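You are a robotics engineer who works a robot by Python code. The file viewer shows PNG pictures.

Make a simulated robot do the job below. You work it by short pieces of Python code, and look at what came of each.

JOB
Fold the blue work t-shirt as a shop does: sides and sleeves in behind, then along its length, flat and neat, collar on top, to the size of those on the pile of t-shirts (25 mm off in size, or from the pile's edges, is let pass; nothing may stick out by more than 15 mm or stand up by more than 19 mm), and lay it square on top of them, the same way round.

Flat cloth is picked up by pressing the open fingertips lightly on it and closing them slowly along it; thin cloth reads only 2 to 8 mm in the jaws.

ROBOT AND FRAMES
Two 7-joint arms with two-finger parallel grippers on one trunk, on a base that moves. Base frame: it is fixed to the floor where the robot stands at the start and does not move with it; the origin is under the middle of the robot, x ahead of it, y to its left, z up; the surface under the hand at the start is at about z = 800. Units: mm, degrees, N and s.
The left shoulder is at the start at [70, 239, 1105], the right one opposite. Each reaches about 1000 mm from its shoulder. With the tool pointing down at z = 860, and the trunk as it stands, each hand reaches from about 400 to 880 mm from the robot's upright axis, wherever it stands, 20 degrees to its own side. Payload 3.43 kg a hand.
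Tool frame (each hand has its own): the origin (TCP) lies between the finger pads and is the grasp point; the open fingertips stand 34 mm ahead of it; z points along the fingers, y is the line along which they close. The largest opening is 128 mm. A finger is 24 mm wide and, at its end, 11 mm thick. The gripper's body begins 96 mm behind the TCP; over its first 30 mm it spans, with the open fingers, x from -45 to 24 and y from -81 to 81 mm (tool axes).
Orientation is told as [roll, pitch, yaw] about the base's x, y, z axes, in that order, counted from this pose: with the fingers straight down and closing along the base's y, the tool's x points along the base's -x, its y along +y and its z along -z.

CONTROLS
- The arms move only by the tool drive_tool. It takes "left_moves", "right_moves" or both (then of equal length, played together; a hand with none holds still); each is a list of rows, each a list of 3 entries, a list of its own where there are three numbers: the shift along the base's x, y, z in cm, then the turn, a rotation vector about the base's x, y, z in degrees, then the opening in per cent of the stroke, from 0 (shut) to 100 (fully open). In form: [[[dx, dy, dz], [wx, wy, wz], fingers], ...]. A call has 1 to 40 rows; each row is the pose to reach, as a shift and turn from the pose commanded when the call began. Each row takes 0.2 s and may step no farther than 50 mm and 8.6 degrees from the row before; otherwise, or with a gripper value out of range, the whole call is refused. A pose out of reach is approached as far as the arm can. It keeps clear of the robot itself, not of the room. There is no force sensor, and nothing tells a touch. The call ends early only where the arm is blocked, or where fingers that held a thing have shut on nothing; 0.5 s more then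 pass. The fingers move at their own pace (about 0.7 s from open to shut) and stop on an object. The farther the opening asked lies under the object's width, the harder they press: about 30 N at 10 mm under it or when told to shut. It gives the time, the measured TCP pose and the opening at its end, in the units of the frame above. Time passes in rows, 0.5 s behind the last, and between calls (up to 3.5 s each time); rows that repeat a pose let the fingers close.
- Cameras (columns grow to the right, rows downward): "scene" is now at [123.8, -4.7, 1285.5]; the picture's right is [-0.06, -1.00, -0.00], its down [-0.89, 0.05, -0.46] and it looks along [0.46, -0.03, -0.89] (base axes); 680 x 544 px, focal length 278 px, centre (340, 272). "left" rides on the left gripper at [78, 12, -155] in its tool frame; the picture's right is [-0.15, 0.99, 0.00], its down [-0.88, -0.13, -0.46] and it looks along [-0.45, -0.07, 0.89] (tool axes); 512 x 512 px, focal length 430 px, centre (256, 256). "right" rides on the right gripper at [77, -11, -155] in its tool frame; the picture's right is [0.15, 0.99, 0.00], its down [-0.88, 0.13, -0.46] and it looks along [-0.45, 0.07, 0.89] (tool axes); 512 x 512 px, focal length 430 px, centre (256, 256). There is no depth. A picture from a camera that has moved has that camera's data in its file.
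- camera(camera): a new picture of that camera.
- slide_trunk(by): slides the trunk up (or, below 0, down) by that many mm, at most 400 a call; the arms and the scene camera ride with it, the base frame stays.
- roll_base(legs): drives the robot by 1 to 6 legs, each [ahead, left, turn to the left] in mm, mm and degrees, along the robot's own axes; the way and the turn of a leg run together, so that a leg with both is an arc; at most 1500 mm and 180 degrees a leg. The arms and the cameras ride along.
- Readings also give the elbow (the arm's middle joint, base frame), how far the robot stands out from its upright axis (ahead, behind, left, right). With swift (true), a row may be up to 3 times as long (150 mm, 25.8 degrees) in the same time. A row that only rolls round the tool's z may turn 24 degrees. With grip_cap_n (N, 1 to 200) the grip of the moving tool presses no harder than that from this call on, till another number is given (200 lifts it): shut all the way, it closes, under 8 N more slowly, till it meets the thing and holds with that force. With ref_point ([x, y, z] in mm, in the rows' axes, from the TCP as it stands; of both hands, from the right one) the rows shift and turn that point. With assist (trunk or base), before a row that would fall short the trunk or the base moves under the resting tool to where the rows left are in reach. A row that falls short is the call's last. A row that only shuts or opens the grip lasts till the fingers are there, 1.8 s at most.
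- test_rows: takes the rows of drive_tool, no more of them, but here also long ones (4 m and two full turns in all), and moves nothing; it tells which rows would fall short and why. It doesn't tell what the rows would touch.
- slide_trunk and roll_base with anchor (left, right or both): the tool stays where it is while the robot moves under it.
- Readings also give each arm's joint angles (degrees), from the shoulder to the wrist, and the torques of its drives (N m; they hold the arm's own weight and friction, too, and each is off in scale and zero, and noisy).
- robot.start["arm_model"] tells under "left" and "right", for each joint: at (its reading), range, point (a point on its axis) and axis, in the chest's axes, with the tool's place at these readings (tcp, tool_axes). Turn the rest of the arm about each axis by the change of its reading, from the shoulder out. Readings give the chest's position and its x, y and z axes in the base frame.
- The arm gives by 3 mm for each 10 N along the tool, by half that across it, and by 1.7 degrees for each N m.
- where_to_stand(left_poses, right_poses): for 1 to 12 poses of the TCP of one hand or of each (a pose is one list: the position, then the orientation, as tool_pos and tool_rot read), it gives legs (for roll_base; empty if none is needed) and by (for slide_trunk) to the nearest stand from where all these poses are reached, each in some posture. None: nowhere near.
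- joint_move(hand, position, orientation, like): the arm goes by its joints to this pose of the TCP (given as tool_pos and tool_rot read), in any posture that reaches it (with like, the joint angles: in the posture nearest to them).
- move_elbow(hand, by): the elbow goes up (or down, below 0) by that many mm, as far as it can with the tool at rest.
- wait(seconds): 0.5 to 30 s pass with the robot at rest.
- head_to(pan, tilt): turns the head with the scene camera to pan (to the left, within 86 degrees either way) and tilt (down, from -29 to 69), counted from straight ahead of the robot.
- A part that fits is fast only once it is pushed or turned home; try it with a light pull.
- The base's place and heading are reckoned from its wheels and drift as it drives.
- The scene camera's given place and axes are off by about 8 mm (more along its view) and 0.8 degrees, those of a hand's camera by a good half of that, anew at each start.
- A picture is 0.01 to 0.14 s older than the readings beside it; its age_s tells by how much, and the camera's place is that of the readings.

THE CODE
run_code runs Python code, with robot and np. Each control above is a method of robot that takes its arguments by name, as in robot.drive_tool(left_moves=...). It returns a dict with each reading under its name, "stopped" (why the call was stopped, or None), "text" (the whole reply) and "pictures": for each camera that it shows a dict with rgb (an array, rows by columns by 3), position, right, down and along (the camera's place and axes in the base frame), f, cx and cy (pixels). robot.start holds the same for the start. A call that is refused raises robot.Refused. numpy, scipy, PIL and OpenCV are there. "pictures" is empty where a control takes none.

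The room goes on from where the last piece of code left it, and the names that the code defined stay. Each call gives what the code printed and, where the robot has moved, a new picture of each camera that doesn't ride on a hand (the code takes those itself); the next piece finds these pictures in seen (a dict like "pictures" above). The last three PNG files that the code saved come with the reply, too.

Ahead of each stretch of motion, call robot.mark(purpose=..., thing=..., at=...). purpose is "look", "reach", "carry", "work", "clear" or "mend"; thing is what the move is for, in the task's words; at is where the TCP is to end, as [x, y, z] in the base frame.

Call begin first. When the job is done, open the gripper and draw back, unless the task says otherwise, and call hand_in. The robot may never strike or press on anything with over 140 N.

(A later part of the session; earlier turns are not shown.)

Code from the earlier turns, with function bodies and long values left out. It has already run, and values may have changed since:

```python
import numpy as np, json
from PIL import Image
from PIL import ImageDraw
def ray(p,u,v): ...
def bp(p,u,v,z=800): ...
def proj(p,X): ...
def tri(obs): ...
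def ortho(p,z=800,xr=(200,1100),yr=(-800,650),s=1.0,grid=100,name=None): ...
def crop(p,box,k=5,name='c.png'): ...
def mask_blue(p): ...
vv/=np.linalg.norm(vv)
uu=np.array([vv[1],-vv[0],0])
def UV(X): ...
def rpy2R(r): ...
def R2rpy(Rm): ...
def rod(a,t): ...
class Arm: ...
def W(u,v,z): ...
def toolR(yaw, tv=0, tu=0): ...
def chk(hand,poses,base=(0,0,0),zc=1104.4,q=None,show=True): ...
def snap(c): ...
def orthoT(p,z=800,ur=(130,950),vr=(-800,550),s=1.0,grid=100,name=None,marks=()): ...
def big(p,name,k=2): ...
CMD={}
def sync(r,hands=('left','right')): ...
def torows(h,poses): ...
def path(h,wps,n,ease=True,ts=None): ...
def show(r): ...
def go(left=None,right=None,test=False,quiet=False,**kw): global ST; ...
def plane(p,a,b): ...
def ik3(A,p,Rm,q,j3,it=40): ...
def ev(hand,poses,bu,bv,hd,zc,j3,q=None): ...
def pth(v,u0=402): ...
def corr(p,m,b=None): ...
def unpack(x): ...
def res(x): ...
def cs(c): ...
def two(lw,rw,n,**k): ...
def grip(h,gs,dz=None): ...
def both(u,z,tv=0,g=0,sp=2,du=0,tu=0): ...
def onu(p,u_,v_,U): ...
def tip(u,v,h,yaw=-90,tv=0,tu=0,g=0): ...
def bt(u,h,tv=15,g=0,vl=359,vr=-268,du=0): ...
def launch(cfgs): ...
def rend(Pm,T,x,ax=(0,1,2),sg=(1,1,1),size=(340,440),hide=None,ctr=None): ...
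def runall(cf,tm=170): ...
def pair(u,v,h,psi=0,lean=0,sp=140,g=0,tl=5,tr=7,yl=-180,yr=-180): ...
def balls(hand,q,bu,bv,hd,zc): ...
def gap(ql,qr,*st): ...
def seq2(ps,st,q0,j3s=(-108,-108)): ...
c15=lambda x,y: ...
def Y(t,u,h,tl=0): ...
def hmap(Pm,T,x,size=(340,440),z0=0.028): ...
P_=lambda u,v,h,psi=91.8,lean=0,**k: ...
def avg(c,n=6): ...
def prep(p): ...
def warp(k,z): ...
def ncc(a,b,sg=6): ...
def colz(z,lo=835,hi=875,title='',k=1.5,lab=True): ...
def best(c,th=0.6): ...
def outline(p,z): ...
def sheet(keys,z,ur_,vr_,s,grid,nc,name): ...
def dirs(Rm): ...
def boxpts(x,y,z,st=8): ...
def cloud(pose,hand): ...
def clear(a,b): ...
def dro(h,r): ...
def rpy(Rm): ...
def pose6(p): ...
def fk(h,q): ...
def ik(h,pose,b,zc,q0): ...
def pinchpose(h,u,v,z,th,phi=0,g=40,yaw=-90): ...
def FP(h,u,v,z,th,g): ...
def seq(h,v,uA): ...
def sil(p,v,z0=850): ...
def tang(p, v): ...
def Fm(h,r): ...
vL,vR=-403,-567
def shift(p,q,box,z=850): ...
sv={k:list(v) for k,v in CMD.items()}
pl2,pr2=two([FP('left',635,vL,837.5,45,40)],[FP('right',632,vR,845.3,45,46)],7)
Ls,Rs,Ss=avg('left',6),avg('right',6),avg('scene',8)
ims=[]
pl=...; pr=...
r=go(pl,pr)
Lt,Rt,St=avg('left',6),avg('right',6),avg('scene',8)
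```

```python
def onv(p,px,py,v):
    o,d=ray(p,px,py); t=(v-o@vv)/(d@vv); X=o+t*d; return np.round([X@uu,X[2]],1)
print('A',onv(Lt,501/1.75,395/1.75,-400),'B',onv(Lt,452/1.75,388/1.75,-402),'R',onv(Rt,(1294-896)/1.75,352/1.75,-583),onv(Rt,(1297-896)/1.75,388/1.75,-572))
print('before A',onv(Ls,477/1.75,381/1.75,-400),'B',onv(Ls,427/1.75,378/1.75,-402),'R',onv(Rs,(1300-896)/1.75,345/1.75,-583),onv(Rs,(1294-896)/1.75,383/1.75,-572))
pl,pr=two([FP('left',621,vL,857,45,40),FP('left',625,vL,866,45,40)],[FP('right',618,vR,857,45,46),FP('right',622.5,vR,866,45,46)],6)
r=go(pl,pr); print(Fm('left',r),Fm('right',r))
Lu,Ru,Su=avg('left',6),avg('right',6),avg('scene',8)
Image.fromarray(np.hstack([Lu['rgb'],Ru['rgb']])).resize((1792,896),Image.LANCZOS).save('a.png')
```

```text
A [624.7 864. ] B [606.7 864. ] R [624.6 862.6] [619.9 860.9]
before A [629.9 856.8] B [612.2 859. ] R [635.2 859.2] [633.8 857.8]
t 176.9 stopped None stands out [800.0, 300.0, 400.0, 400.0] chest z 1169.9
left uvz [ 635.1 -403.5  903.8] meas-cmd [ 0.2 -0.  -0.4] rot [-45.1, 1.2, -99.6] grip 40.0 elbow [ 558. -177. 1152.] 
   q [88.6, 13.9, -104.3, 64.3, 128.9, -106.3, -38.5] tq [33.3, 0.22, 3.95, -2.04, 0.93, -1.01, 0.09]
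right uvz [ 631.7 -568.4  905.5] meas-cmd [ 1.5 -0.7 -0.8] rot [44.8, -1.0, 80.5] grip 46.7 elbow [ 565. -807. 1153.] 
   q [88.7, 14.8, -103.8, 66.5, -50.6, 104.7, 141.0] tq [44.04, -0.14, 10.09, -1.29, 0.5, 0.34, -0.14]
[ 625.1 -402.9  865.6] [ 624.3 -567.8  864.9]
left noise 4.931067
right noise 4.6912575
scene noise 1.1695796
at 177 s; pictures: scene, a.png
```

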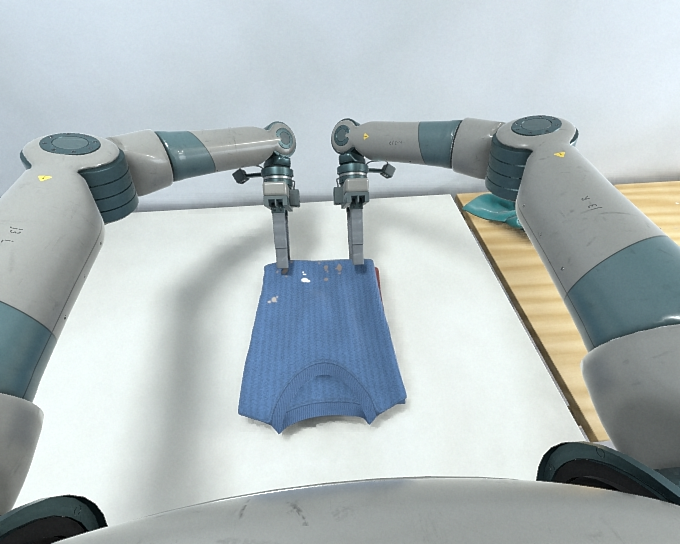

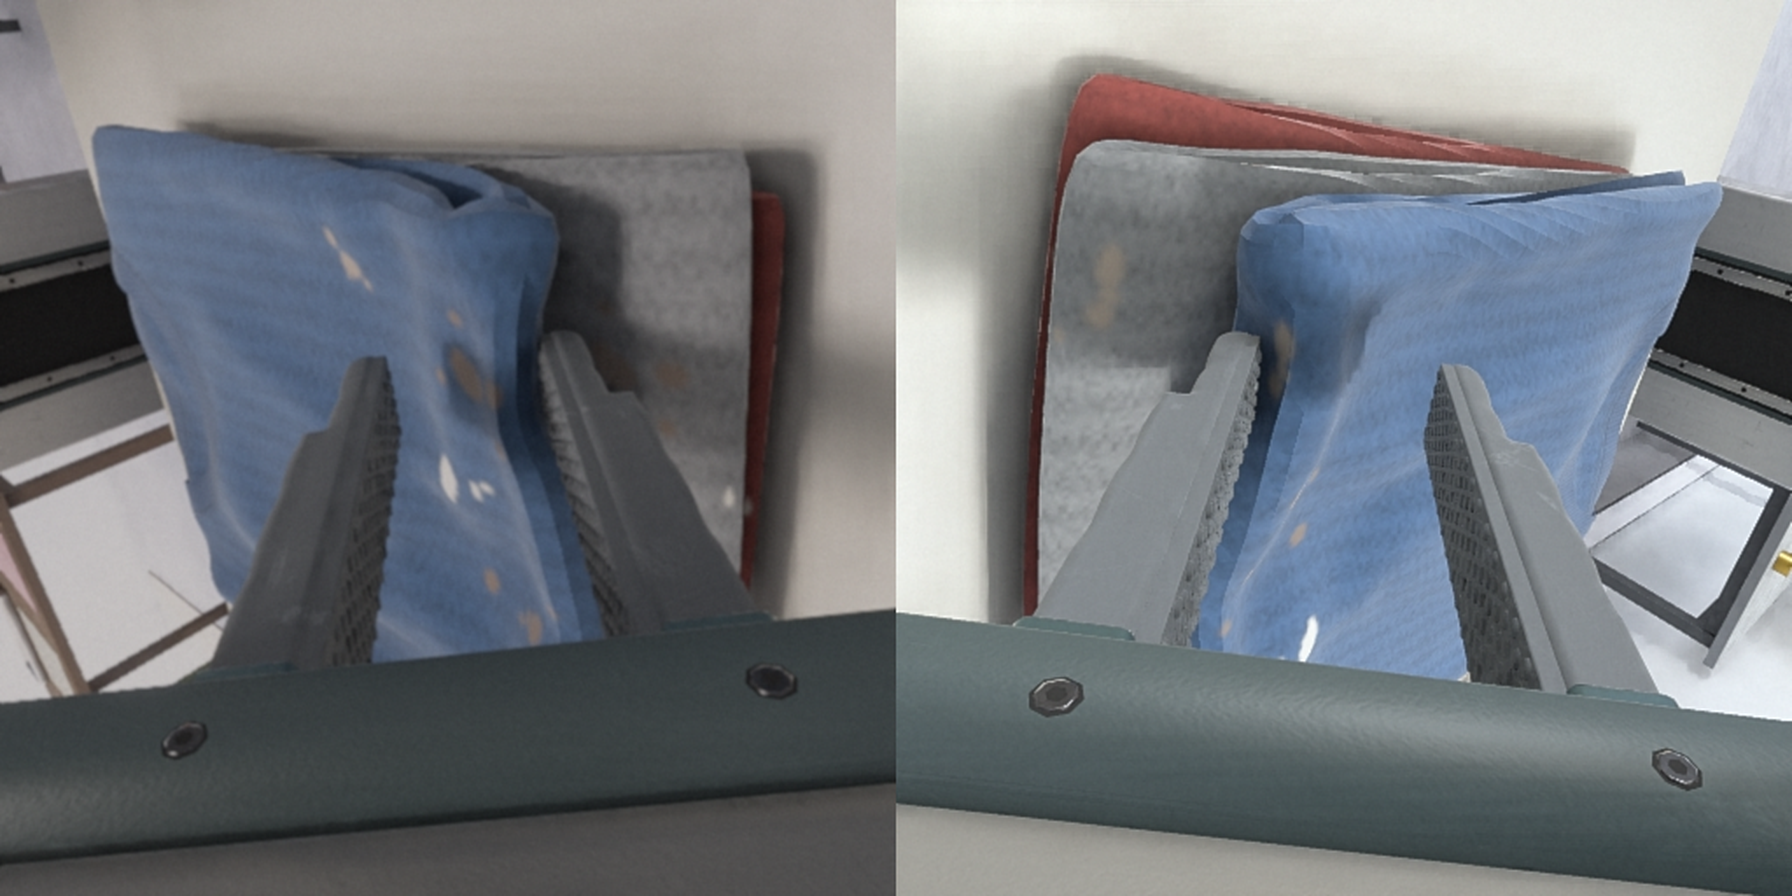

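```python
def depth(h,uz): F=Fm(h,r); return round(((uz[0]-F[0])+(uz[1]-F[2]))*0.707,1), round((-(uz[0]-F[0])+(uz[1]-F[2]))*0.707,1)
for nm,h,p,px,py,v in(('A','left',Lu,488,393,-400),('B','left',Lu,465,372,-402),('small','left',Lu,456,318,-386),('R1','right',Ru,1284-896,345,-583),('R2','right',Ru,1280-896,380,-572)):
    uz=onv(p,px/1.75,py/1.75,v); print(nm,uz,'depth, off pad',depth(h,uz))
for v,far in((-372,Lu),(-380,Lu),(-428,Lu),(-440,Lu),(-520,Ru),(-535,Ru),(-545,Ru),(-594,Ru),(-602,Ru)):
    a,sa=tang(far,v); b,sb=tang(Su,v); b+=1.5; dz=(b-a)/(sa-sb)
    print(v,'far',round(a,1),round(sa,2),'near',round(b,1),'apex u %.1f z %.1f'%(a+sa*dz,850+dz))
ims=[]
for p,h in((Lu,'left'),(Ru,'right')):
    I=Image.fromarray(np.clip(p['f32']*(1.6 if h=='left' else 1.15),0,255).astype(np.uint8)).resize((2048,2048),Image.LANCZOS)
    F=Fm(h,r); c=proj(p,W(*F))*4; ims.append(np.array(I.crop((int(c[0])-400,int(c[1])-450,int(c[0])+400,int(c[1])+450))))
Image.fromarray(np.hstack(ims)).save('a.png')
crop(Su,(255,240,395,310),10,'b.png')
```

```text
A [626.3 883.7] depth, off pad (np.float64(13.6), np.float64(11.9))
B [607.  872.7] depth, off pad (np.float64(-7.8), np.float64(17.8))
small [606.4 873.3] depth, off pad (np.float64(-7.8), np.float64(18.7))
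R1 [630.  876.9] depth, off pad (np.float64(12.5), np.float64(4.5))
R2 [626.8 874. ] depth, off pad (np.float64(8.2), np.float64(4.7))
-372 far 623.2 0.8 near 648.2 apex u 635.4 z 865.1
-380 far 621.2 0.81 near 644.2 apex u 632.5 z 863.9
-428 far 660.8 0.57 near 654.0 apex u 658.1 z 845.3
-440 far 621.5 0.81 near 652.8 apex u 636.7 z 868.7
-520 far 678.0 0.47 near 649.2 apex u 667.8 z 828.3
-535 far 678.2 0.47 near 651.5 apex u 668.8 z 829.9
-545 far 678.0 0.47 near 648.5 apex u 667.5 z 827.7
-594 far 625.2 0.81 near 646.2 apex u 635.5 z 862.6
-602 far 625.2 0.81 near 645.0 apex u 634.9 z 861.9
at 177 s; pictures: a.png, b.png
```

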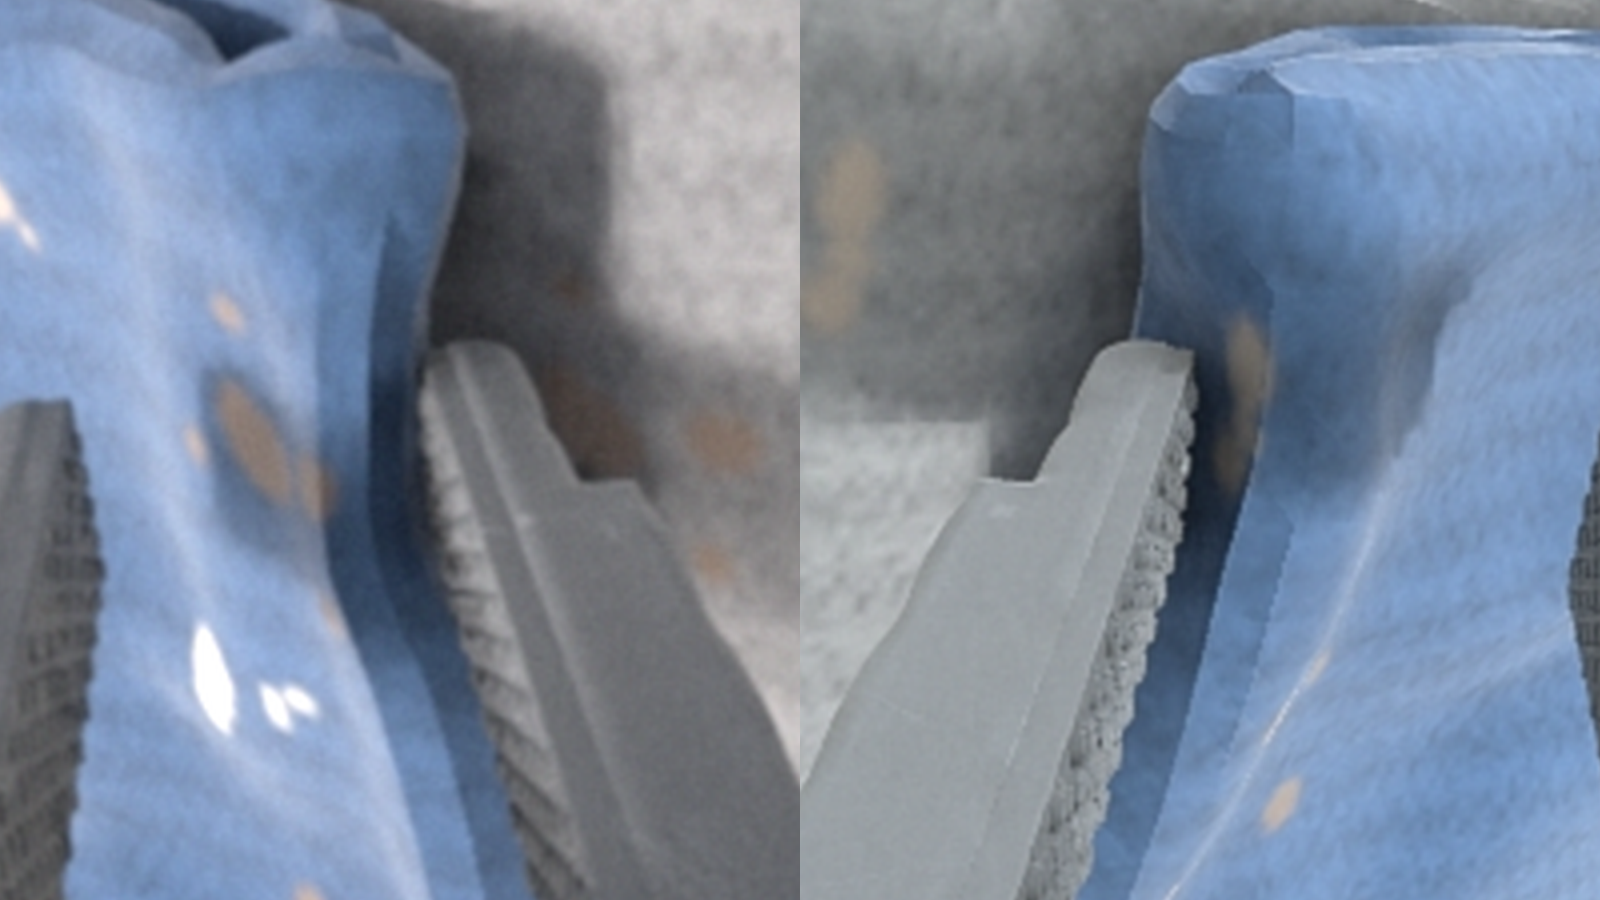

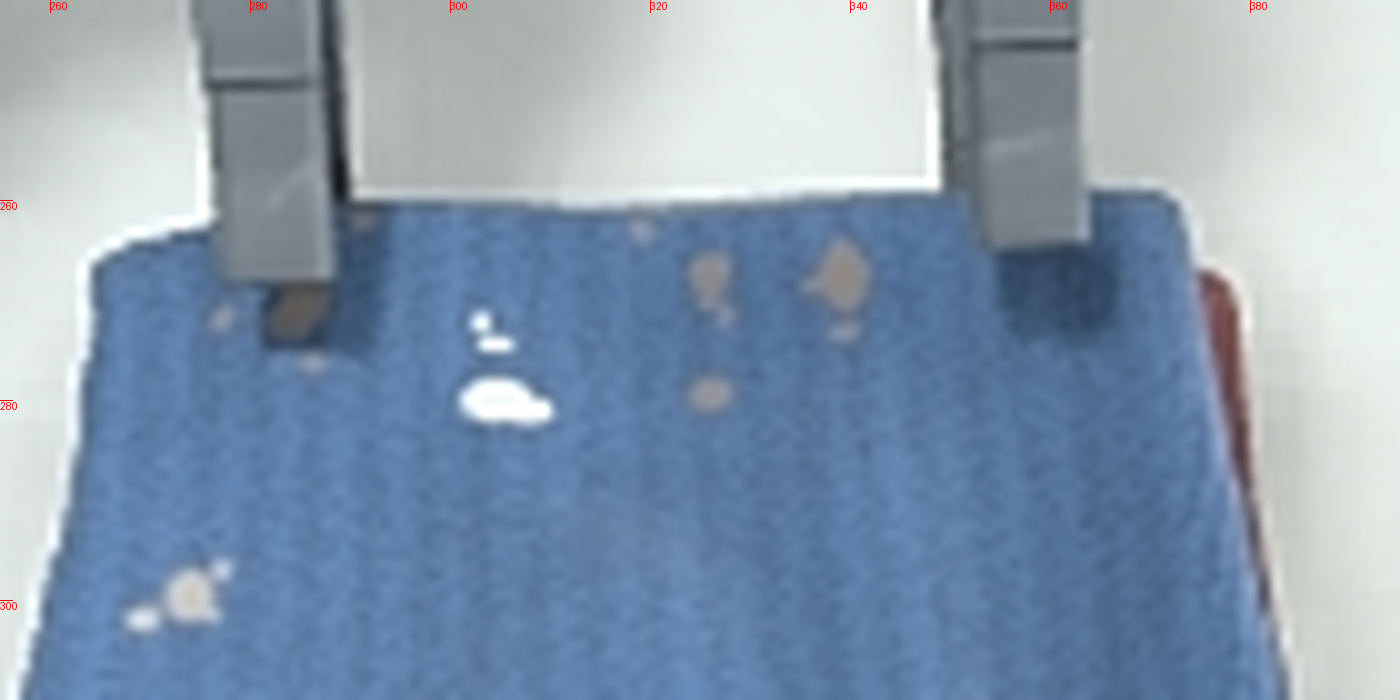

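```python
def shut(pose): return (pose[0],pose[1],0)
gs=[34,28,22,17,12,8,6,6]
pl=[FP('left',625+min(i,2)*.5,vL,866+min(i,2)*.5,45,g) for i,g in enumerate(gs)]
gsr=[39,32,25,19,13,8,6,6]
pr=[FP('right',622.5+min(i+1,3)*1.1,vR,866+min(i+1,3)*1.1,45,g) for i,g in enumerate(gsr)]
for q in(pl,pr): q[-2]=shut(q[-2]); q[-1]=shut(q[-1])
r=go(pl,pr); print(Fm('left',r),Fm('right',r))
Lv,Rv,Sv=avg('left',6),avg('right',6),avg('scene',8)
Image.fromarray(np.hstack([Lv['rgb'],Rv['rgb']])).resize((1792,896),Image.LANCZOS).save('a.png')
Image.fromarray(np.hstack([np.array(orthoT(p,z=850,ur=(260,700),vr=(-660,-320),s=2.2,grid=50)) for p in (Su,Sv)])).save('c.png')
```

```text
t 179.6 stopped None stands out [810.0, 300.0, 380.0, 380.0] chest z 1169.9
left uvz [ 648.2 -403.1  893. ] meas-cmd [ 0.2 -0.  -0.2] rot [-45.1, 1.1, -99.5] grip 4.1 elbow [ 560. -190. 1143.] 
   q [87.4, 12.2, -104.3, 59.4, 127.6, -107.6, -41.3] tq [32.33, 0.07, 3.94, -2.0, 0.76, -0.83, 0.22]
right uvz [ 649.  -567.3  895. ] meas-cmd [ 1.3 -0.2 -0.5] rot [45.0, -1.1, 80.4] grip 3.2 elbow [ 568. -789. 1144.] 
   q [87.6, 12.4, -104.2, 60.1, -51.5, 106.5, 137.4] tq [43.92, -0.12, 9.12, -1.51, 0.43, 0.4, -0.08]
[ 625.5 -403.1  867.6] [ 626.1 -567.2  869.8]
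left noise 4.548588
right noise 5.272299
scene noise 1.1705925
at 180 s; pictures: scene, a.png, c.png
```

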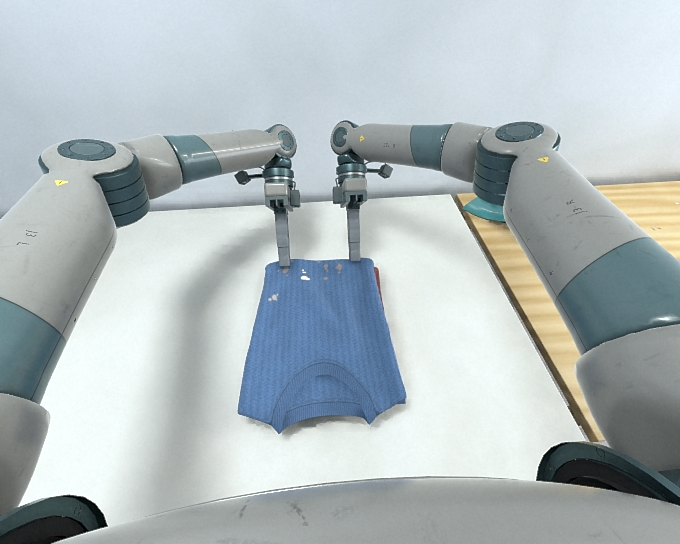

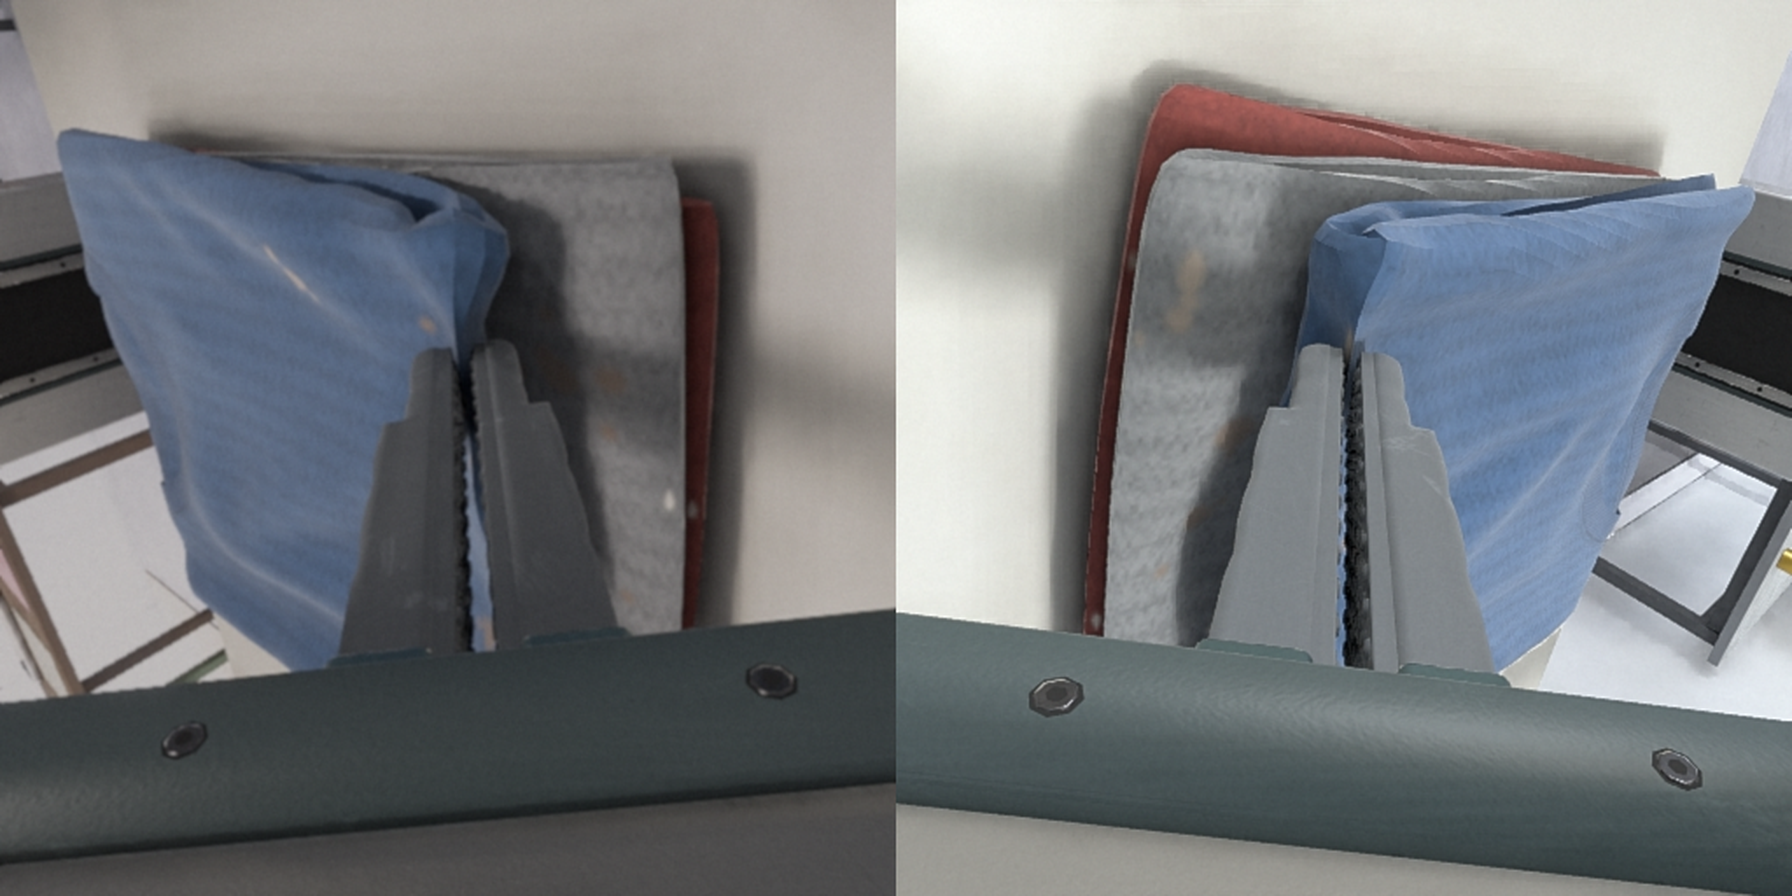

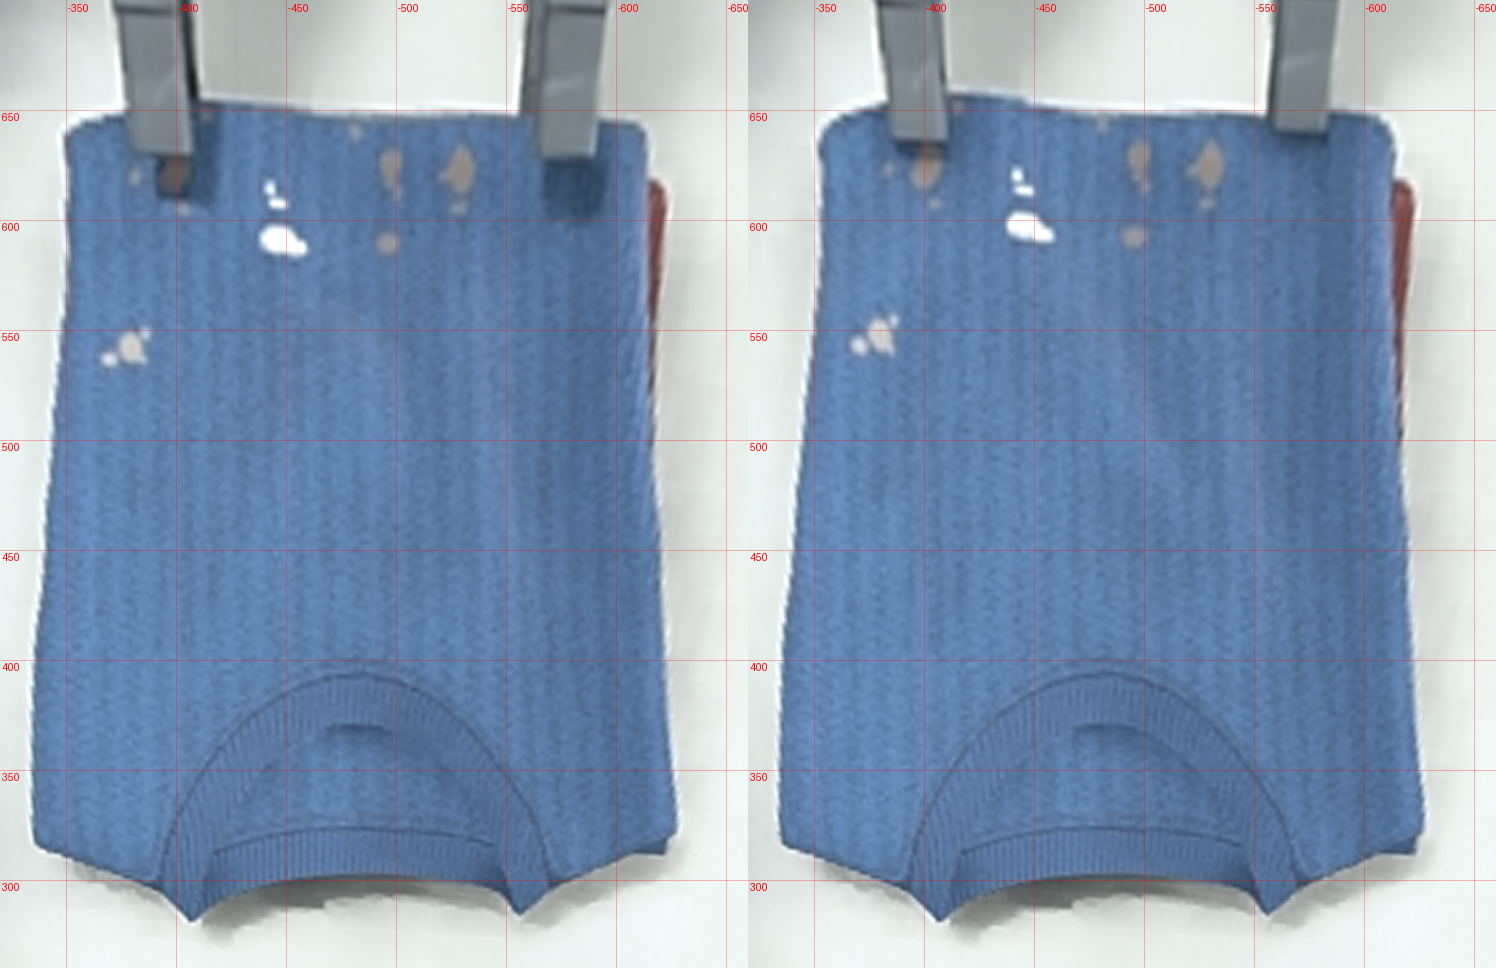

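```python
robot.mark(purpose="mend",thing="blue work t-shirt (draw it square with the pile's edges)",at=[float(x) for x in FP('right',650,vR,868,15,4)[0]])
pl,pr=two([shut(FP('left',638,vL,868,15,4))],[shut(FP('right',637,vR,869,12,4))],8)
r=go(pl,pr); print(Fm('left',r),Fm('right',r))
Lw,Rw,Sw=avg('left',6),avg('right',6),avg('scene',8)
Image.fromarray(np.hstack([Lw['rgb'],Rw['rgb']])).resize((1792,896),Image.LANCZOS).save('a.png')
Image.fromarray(np.hstack([np.array(orthoT(p,z=850,ur=(260,700),vr=(-660,-320),s=2.2,grid=50)) for p in (Sv,Sw)])).save('c.png')
def near(p,q):
    for nm,box in(('Lsh',((295,340),(-375,-325))),('Ltip',((265,315),(-435,-380))),('Rtip',((268,318),(-585,-530))),('Rsh',((295,345),(-640,-595))),('collar',((375,415),(-530,-430))),('red',((590,635),(-635,-612)))):
        try: print(nm,shift(p,q,box),end='; ')
        except Exception as e: print(nm,'x',end='; ')
    print()
near(Sv,Sw)
```

```text
t 181.7 stopped None stands out [700.0, 300.0, 450.0, 450.0] chest z 1171.9
left uvz [ 644.4 -402.9  900.9] meas-cmd [-0.4  0.2 -0.5] rot [-15.4, 0.3, -99.3] grip 3.9 elbow [ 540. -115. 1205.] 
   q [95.8, 22.6, -105.2, 91.0, 109.1, -83.3, -24.6] tq [31.0, 1.11, 5.7, -0.95, 0.28, -0.4, 0.19]
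right uvz [ 643.  -567.3  902.4] meas-cmd [ 0.9 -0.2 -0.3] rot [12.0, -0.2, 80.8] grip 3.0 elbow [ 550. -866. 1214.] 
   q [97.2, 22.8, -106.3, 94.5, -73.0, 80.3, 157.1] tq [41.11, -0.42, 10.75, -0.91, -0.02, 0.06, -0.11]
[ 637.3 -402.9  867.6] [ 637.4 -567.3  868.8]
left noise 4.2026496
right noise 8.341749
scene noise 1.1687517
Lsh [14.4  4.6]; Ltip [11.9  5.5]; Rtip [6.3 6.5]; Rsh [6.4 3.7]; collar [6.7 3.2]; red [ 0.5 -0.4];
at 183 s; pictures: scene, a.png, c.png
```

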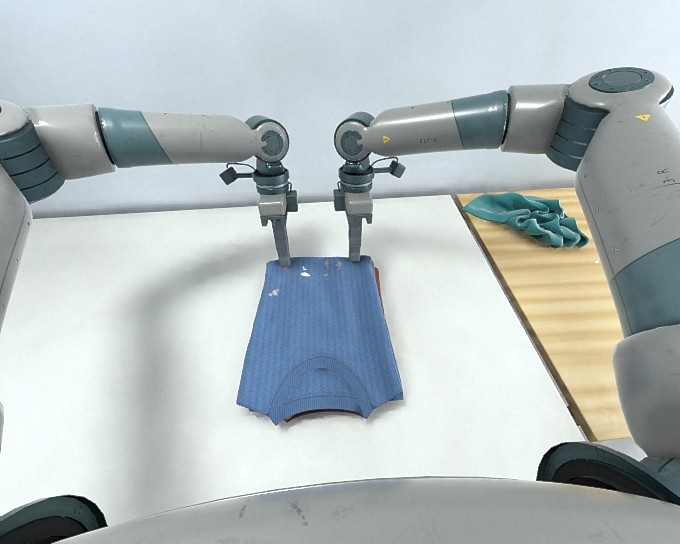

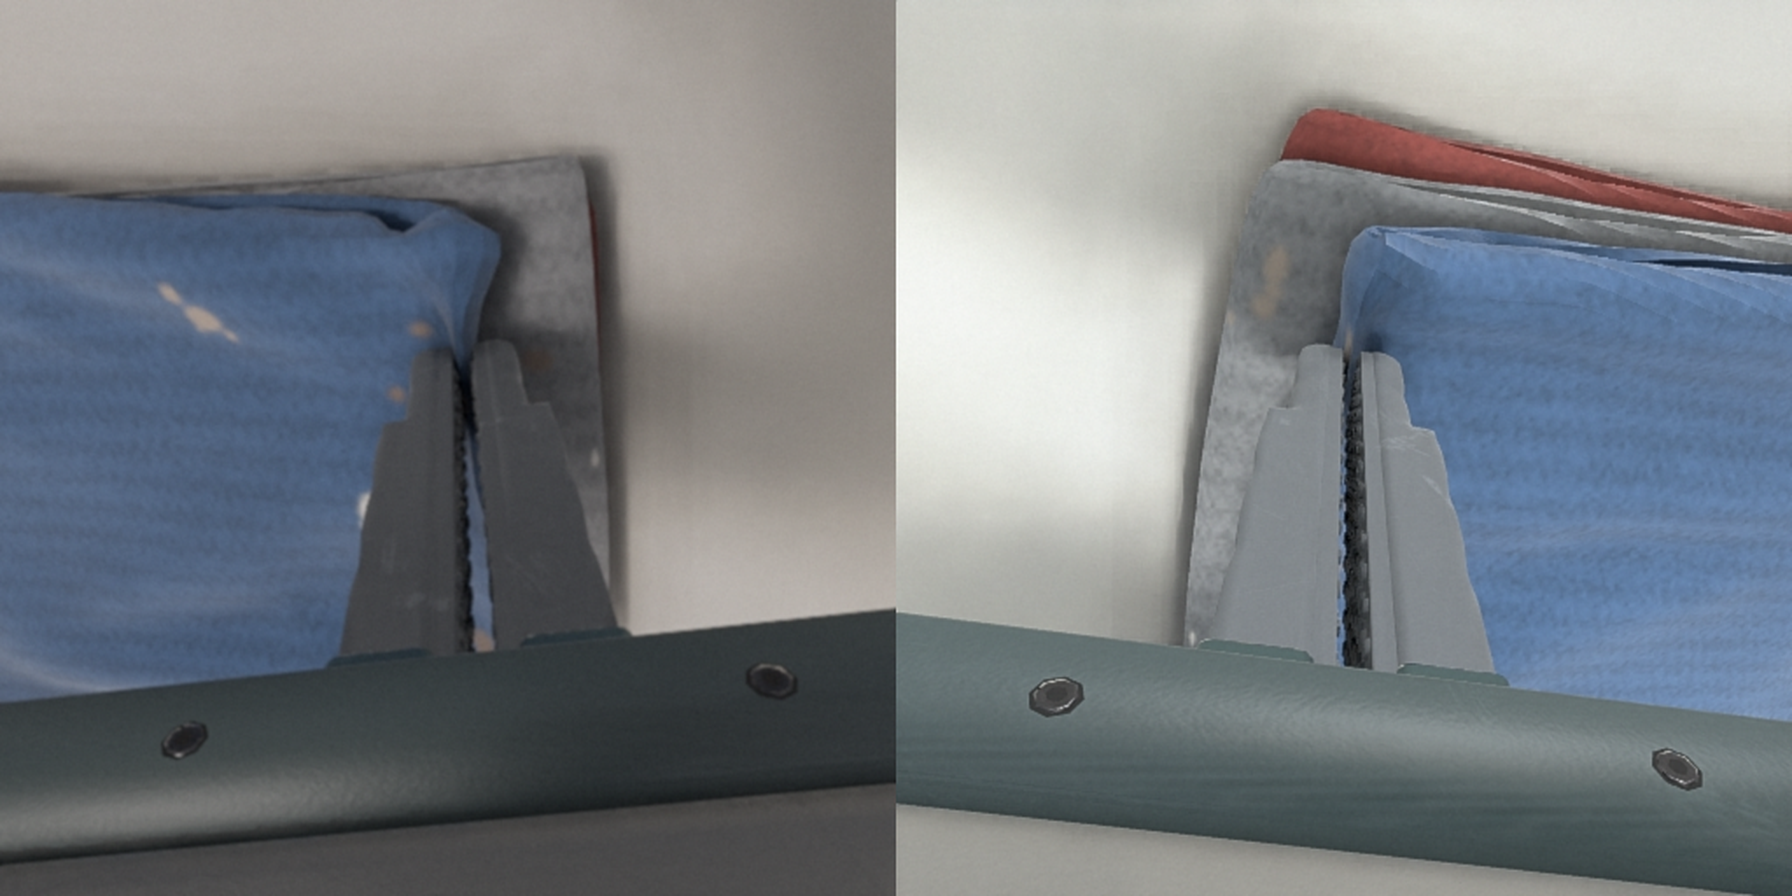

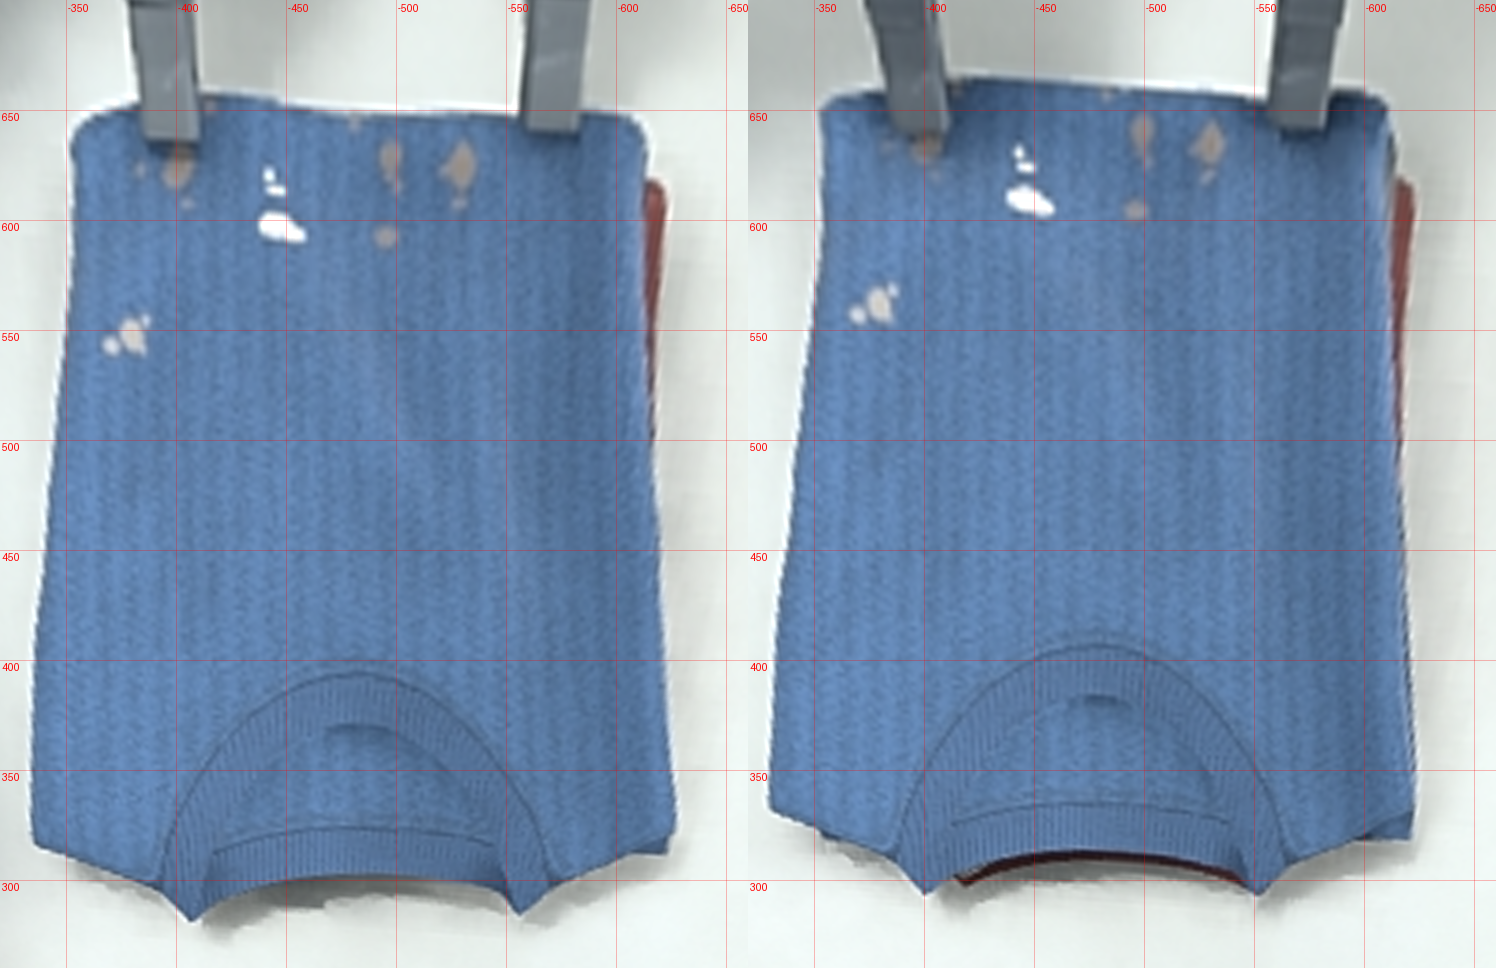

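```python
pl,pr=two([shut(FP('left',638.5,vL-2,868,15,4))],[shut(FP('right',642.5,vR-2,870,8,4))],4)
r=go(pl,pr); print(Fm('left',r),Fm('right',r))
Lx,Rx,Sx=avg('left',6),avg('right',6),avg('scene',8)
Image.fromarray(np.hstack([np.array(orthoT(p,z=850,ur=(260,700),vr=(-660,-320),s=2.2,grid=50)) for p in (Sw,Sx)])).save('c.png')
near(Sv,Sx)
```

```text
t 184.1 stopped None stands out [700.0, 300.0, 450.0, 460.0] chest z 1171.9
left uvz [ 645.1 -404.7  901. ] meas-cmd [-0.3  0.3 -0.4] rot [-15.3, 0.4, -99.3] grip 3.9 elbow [ 542. -116. 1204.] 
   q [95.7, 22.3, -105.1, 90.8, 109.1, -83.4, -24.5] tq [30.23, -1.16, 6.0, -1.28, 0.5, -0.55, 0.24]
right uvz [ 645.9 -569.2  903.4] meas-cmd [ 0.7 -0.1 -0.5] rot [8.3, -0.2, 80.9] grip 3.0 elbow [ 547. -872. 1220.] 
   q [98.1, 23.6, -106.7, 97.4, -76.4, 78.3, 159.5] tq [40.64, 0.43, 11.25, -1.85, -0.18, -0.08, -0.03]
[ 638.  -404.6  867.7] [ 642.5 -569.1  869.5]
left noise 5.593558
right noise 2.7970085
scene noise 1.1683116
Lsh [16.7  4.4]; Ltip [14.2  4.2]; Rtip [7.5 6.3]; Rsh [8.7 3.6]; collar [10.7  1.3]; red [ 0.4 -0.6];
at 190 s; pictures: scene, c.png
```

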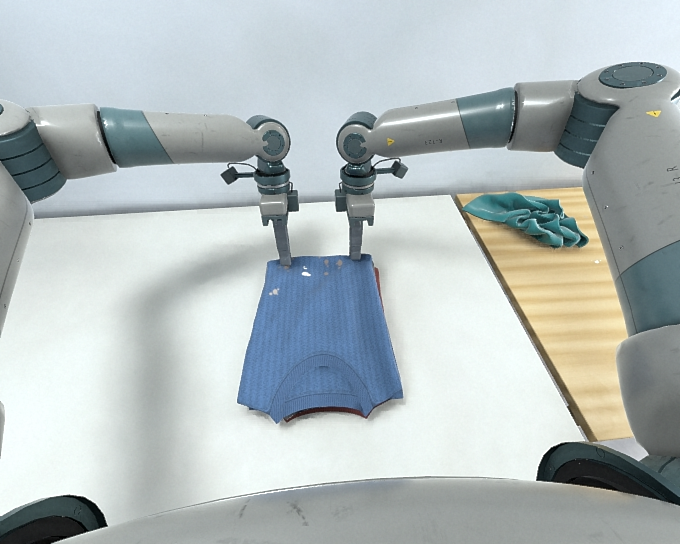

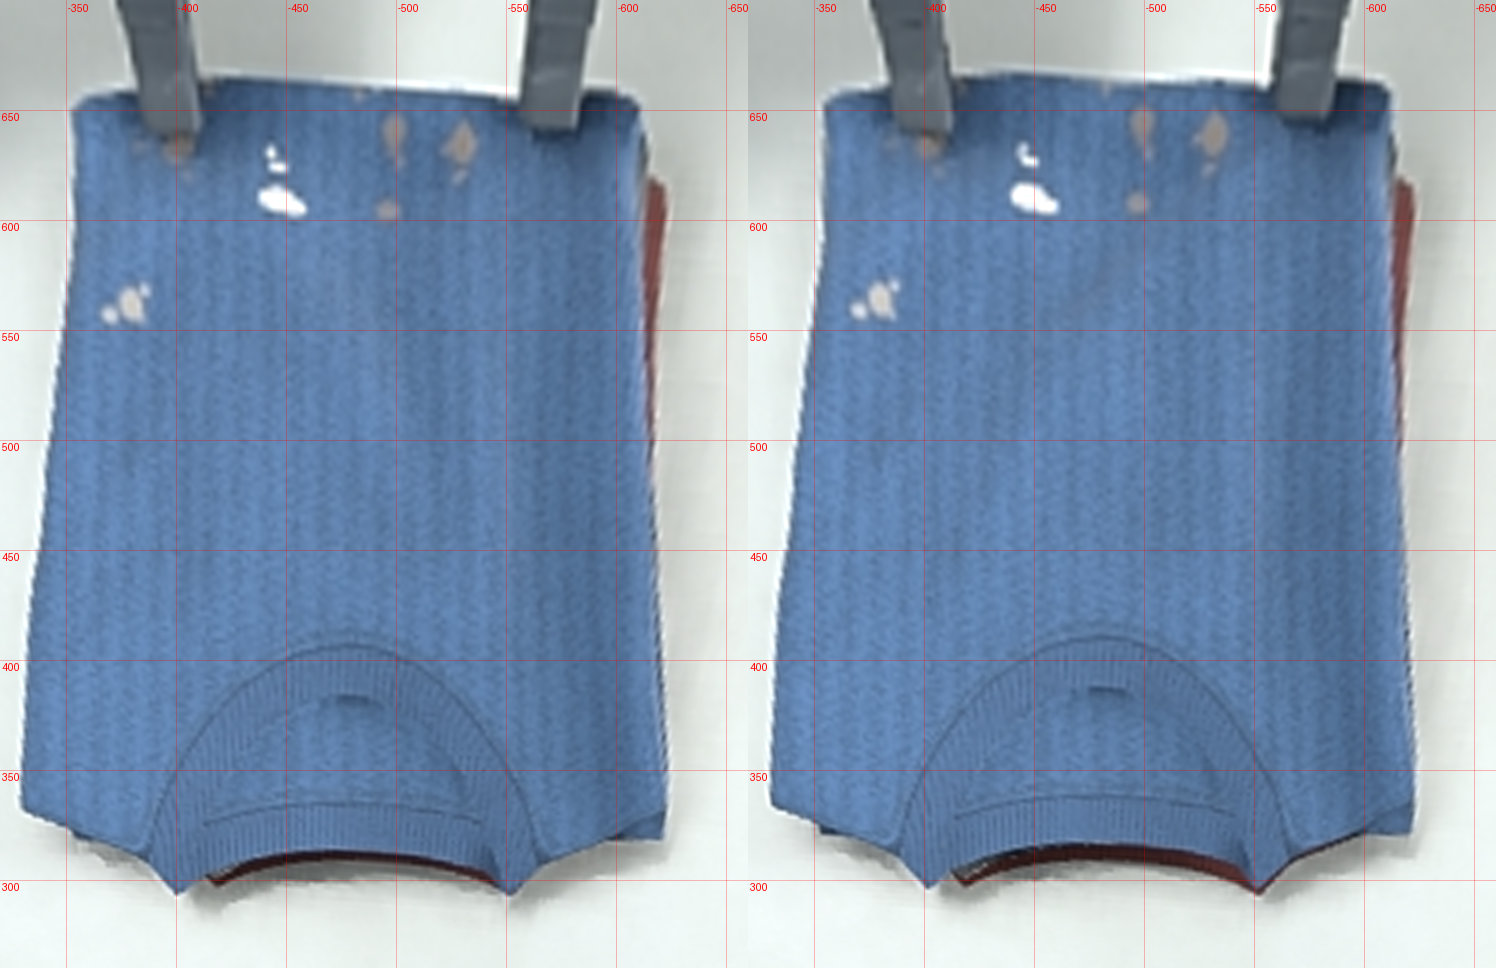

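```python
vL2,vR2=vL-2,vR-2
pl,pr=two([shut(FP('left',639.5,vL2,857,40,4))],[shut(FP('right',643,vR2,858,40,4))],7)
pl+=[FP('left',u,vL2,z,40,g) for u,z,g in((640,857,12),(641,856.5,22),(644,856,30),(650,855,34),(657,854,36),(664,854,38),(669,856,40),(672,863,40),(672,874,40))]
pr+=[FP('right',u+3,vR2,z,40,g) for u,z,g in((640,858,12),(641,857,22),(644,856,30),(650,855,34),(657,854,36),(664,854,38),(669,856,40),(671,863,40),(671,874,40))]
t=go(pl,pr,test=True)
if 'every row' in t['text']:
    robot.mark(purpose="carry",thing="blue work t-shirt (lay its fold on the pile and let go)",at=[float(x) for x in pr[-1][0]])
    r=go(pl,pr); print(Fm('left',r),Fm('right',r))
    Ly,Ry,Sy=avg('left',6),avg('right',6),avg('scene',8)
    Image.fromarray(np.hstack([Ly['rgb'],Ry['rgb']])).resize((1792,896),Image.LANCZOS).save('a.png')
    Image.fromarray(np.hstack([np.array(orthoT(p,z=850,ur=(260,700),vr=(-660,-320),s=2.2,grid=50)) for p in (Sx,Sy)])).save('c.png')
    near(Sv,Sy)
    for v,far in((-365,Ly),(-380,Ly),(-392,Ly),(-440,Ly),(-500,Ly),(-580,Ry),(-590,Ry),(-600,Ry)):
        a,sa=tang(far,v); b,sb=tang(Sy,v); b+=1.5; dz=(b-a)/(sa-sb)
        print(v,'far',round(a,1),round(sa,2),'near',round(b,1),'apex u %.1f z %.1f'%(a+sa*dz,850+dz))
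```

```text
every row is in reach
t 194.6 stopped None stands out [830.0, 300.0, 370.0, 370.0] chest z 1170.1
left uvz [ 678.6 -405.9  912.6] meas-cmd [ 0.  -0.3 -0.3] rot [-39.9, 0.9, -99.5] grip 41.2 elbow [ 562. -202. 1163.] 
   q [90.1, 10.6, -104.5, 55.7, 125.7, -107.1, -43.8] tq [33.12, 0.25, 3.3, -1.57, 0.82, -0.99, 0.01]
right uvz [ 681.4 -569.6  912.2] meas-cmd [ 0.9 -0.1 -0.7] rot [40.2, -1.1, 80.6] grip 40.7 elbow [ 570. -778. 1164.] 
   q [90.4, 10.8, -105.5, 55.5, -52.9, 106.3, 133.9] tq [45.72, 1.17, 9.5, -1.68, 0.39, 0.22, -0.17]
[ 672.6 -405.4  873.3] [ 675.  -569.   873.1]
left noise 4.4428763
right noise 7.555546
scene noise 1.1701345
Lsh [16.3  3.9]; Ltip [13.8  4.1]; Rtip [7.5 6.8]; Rsh [9.  3.6]; collar [9.2 1.7]; red [ 0.1 -0.1]; 
-365 far 654.8 0.73 near 652.0 apex u 653.5 z 848.3
-380 far 652.5 0.74 near 657.2 apex u 654.7 z 852.9
-392 far 653.2 0.74 near 659.5 apex u 656.1 z 853.9
-440 far 655.5 0.72 near 662.0 apex u 658.4 z 854.1
-500 far 659.8 0.7 near 656.0 apex u 658.1 z 847.6
-580 far 648.0 0.85 near 660.0 apex u 653.9 z 857.0
-590 far 646.2 0.86 near 659.8 apex u 652.9 z 857.8
-600 far 645.0 0.86 near 658.5 apex u 651.7 z 857.8
at 195 s; pictures: scene, a.png, c.png
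```

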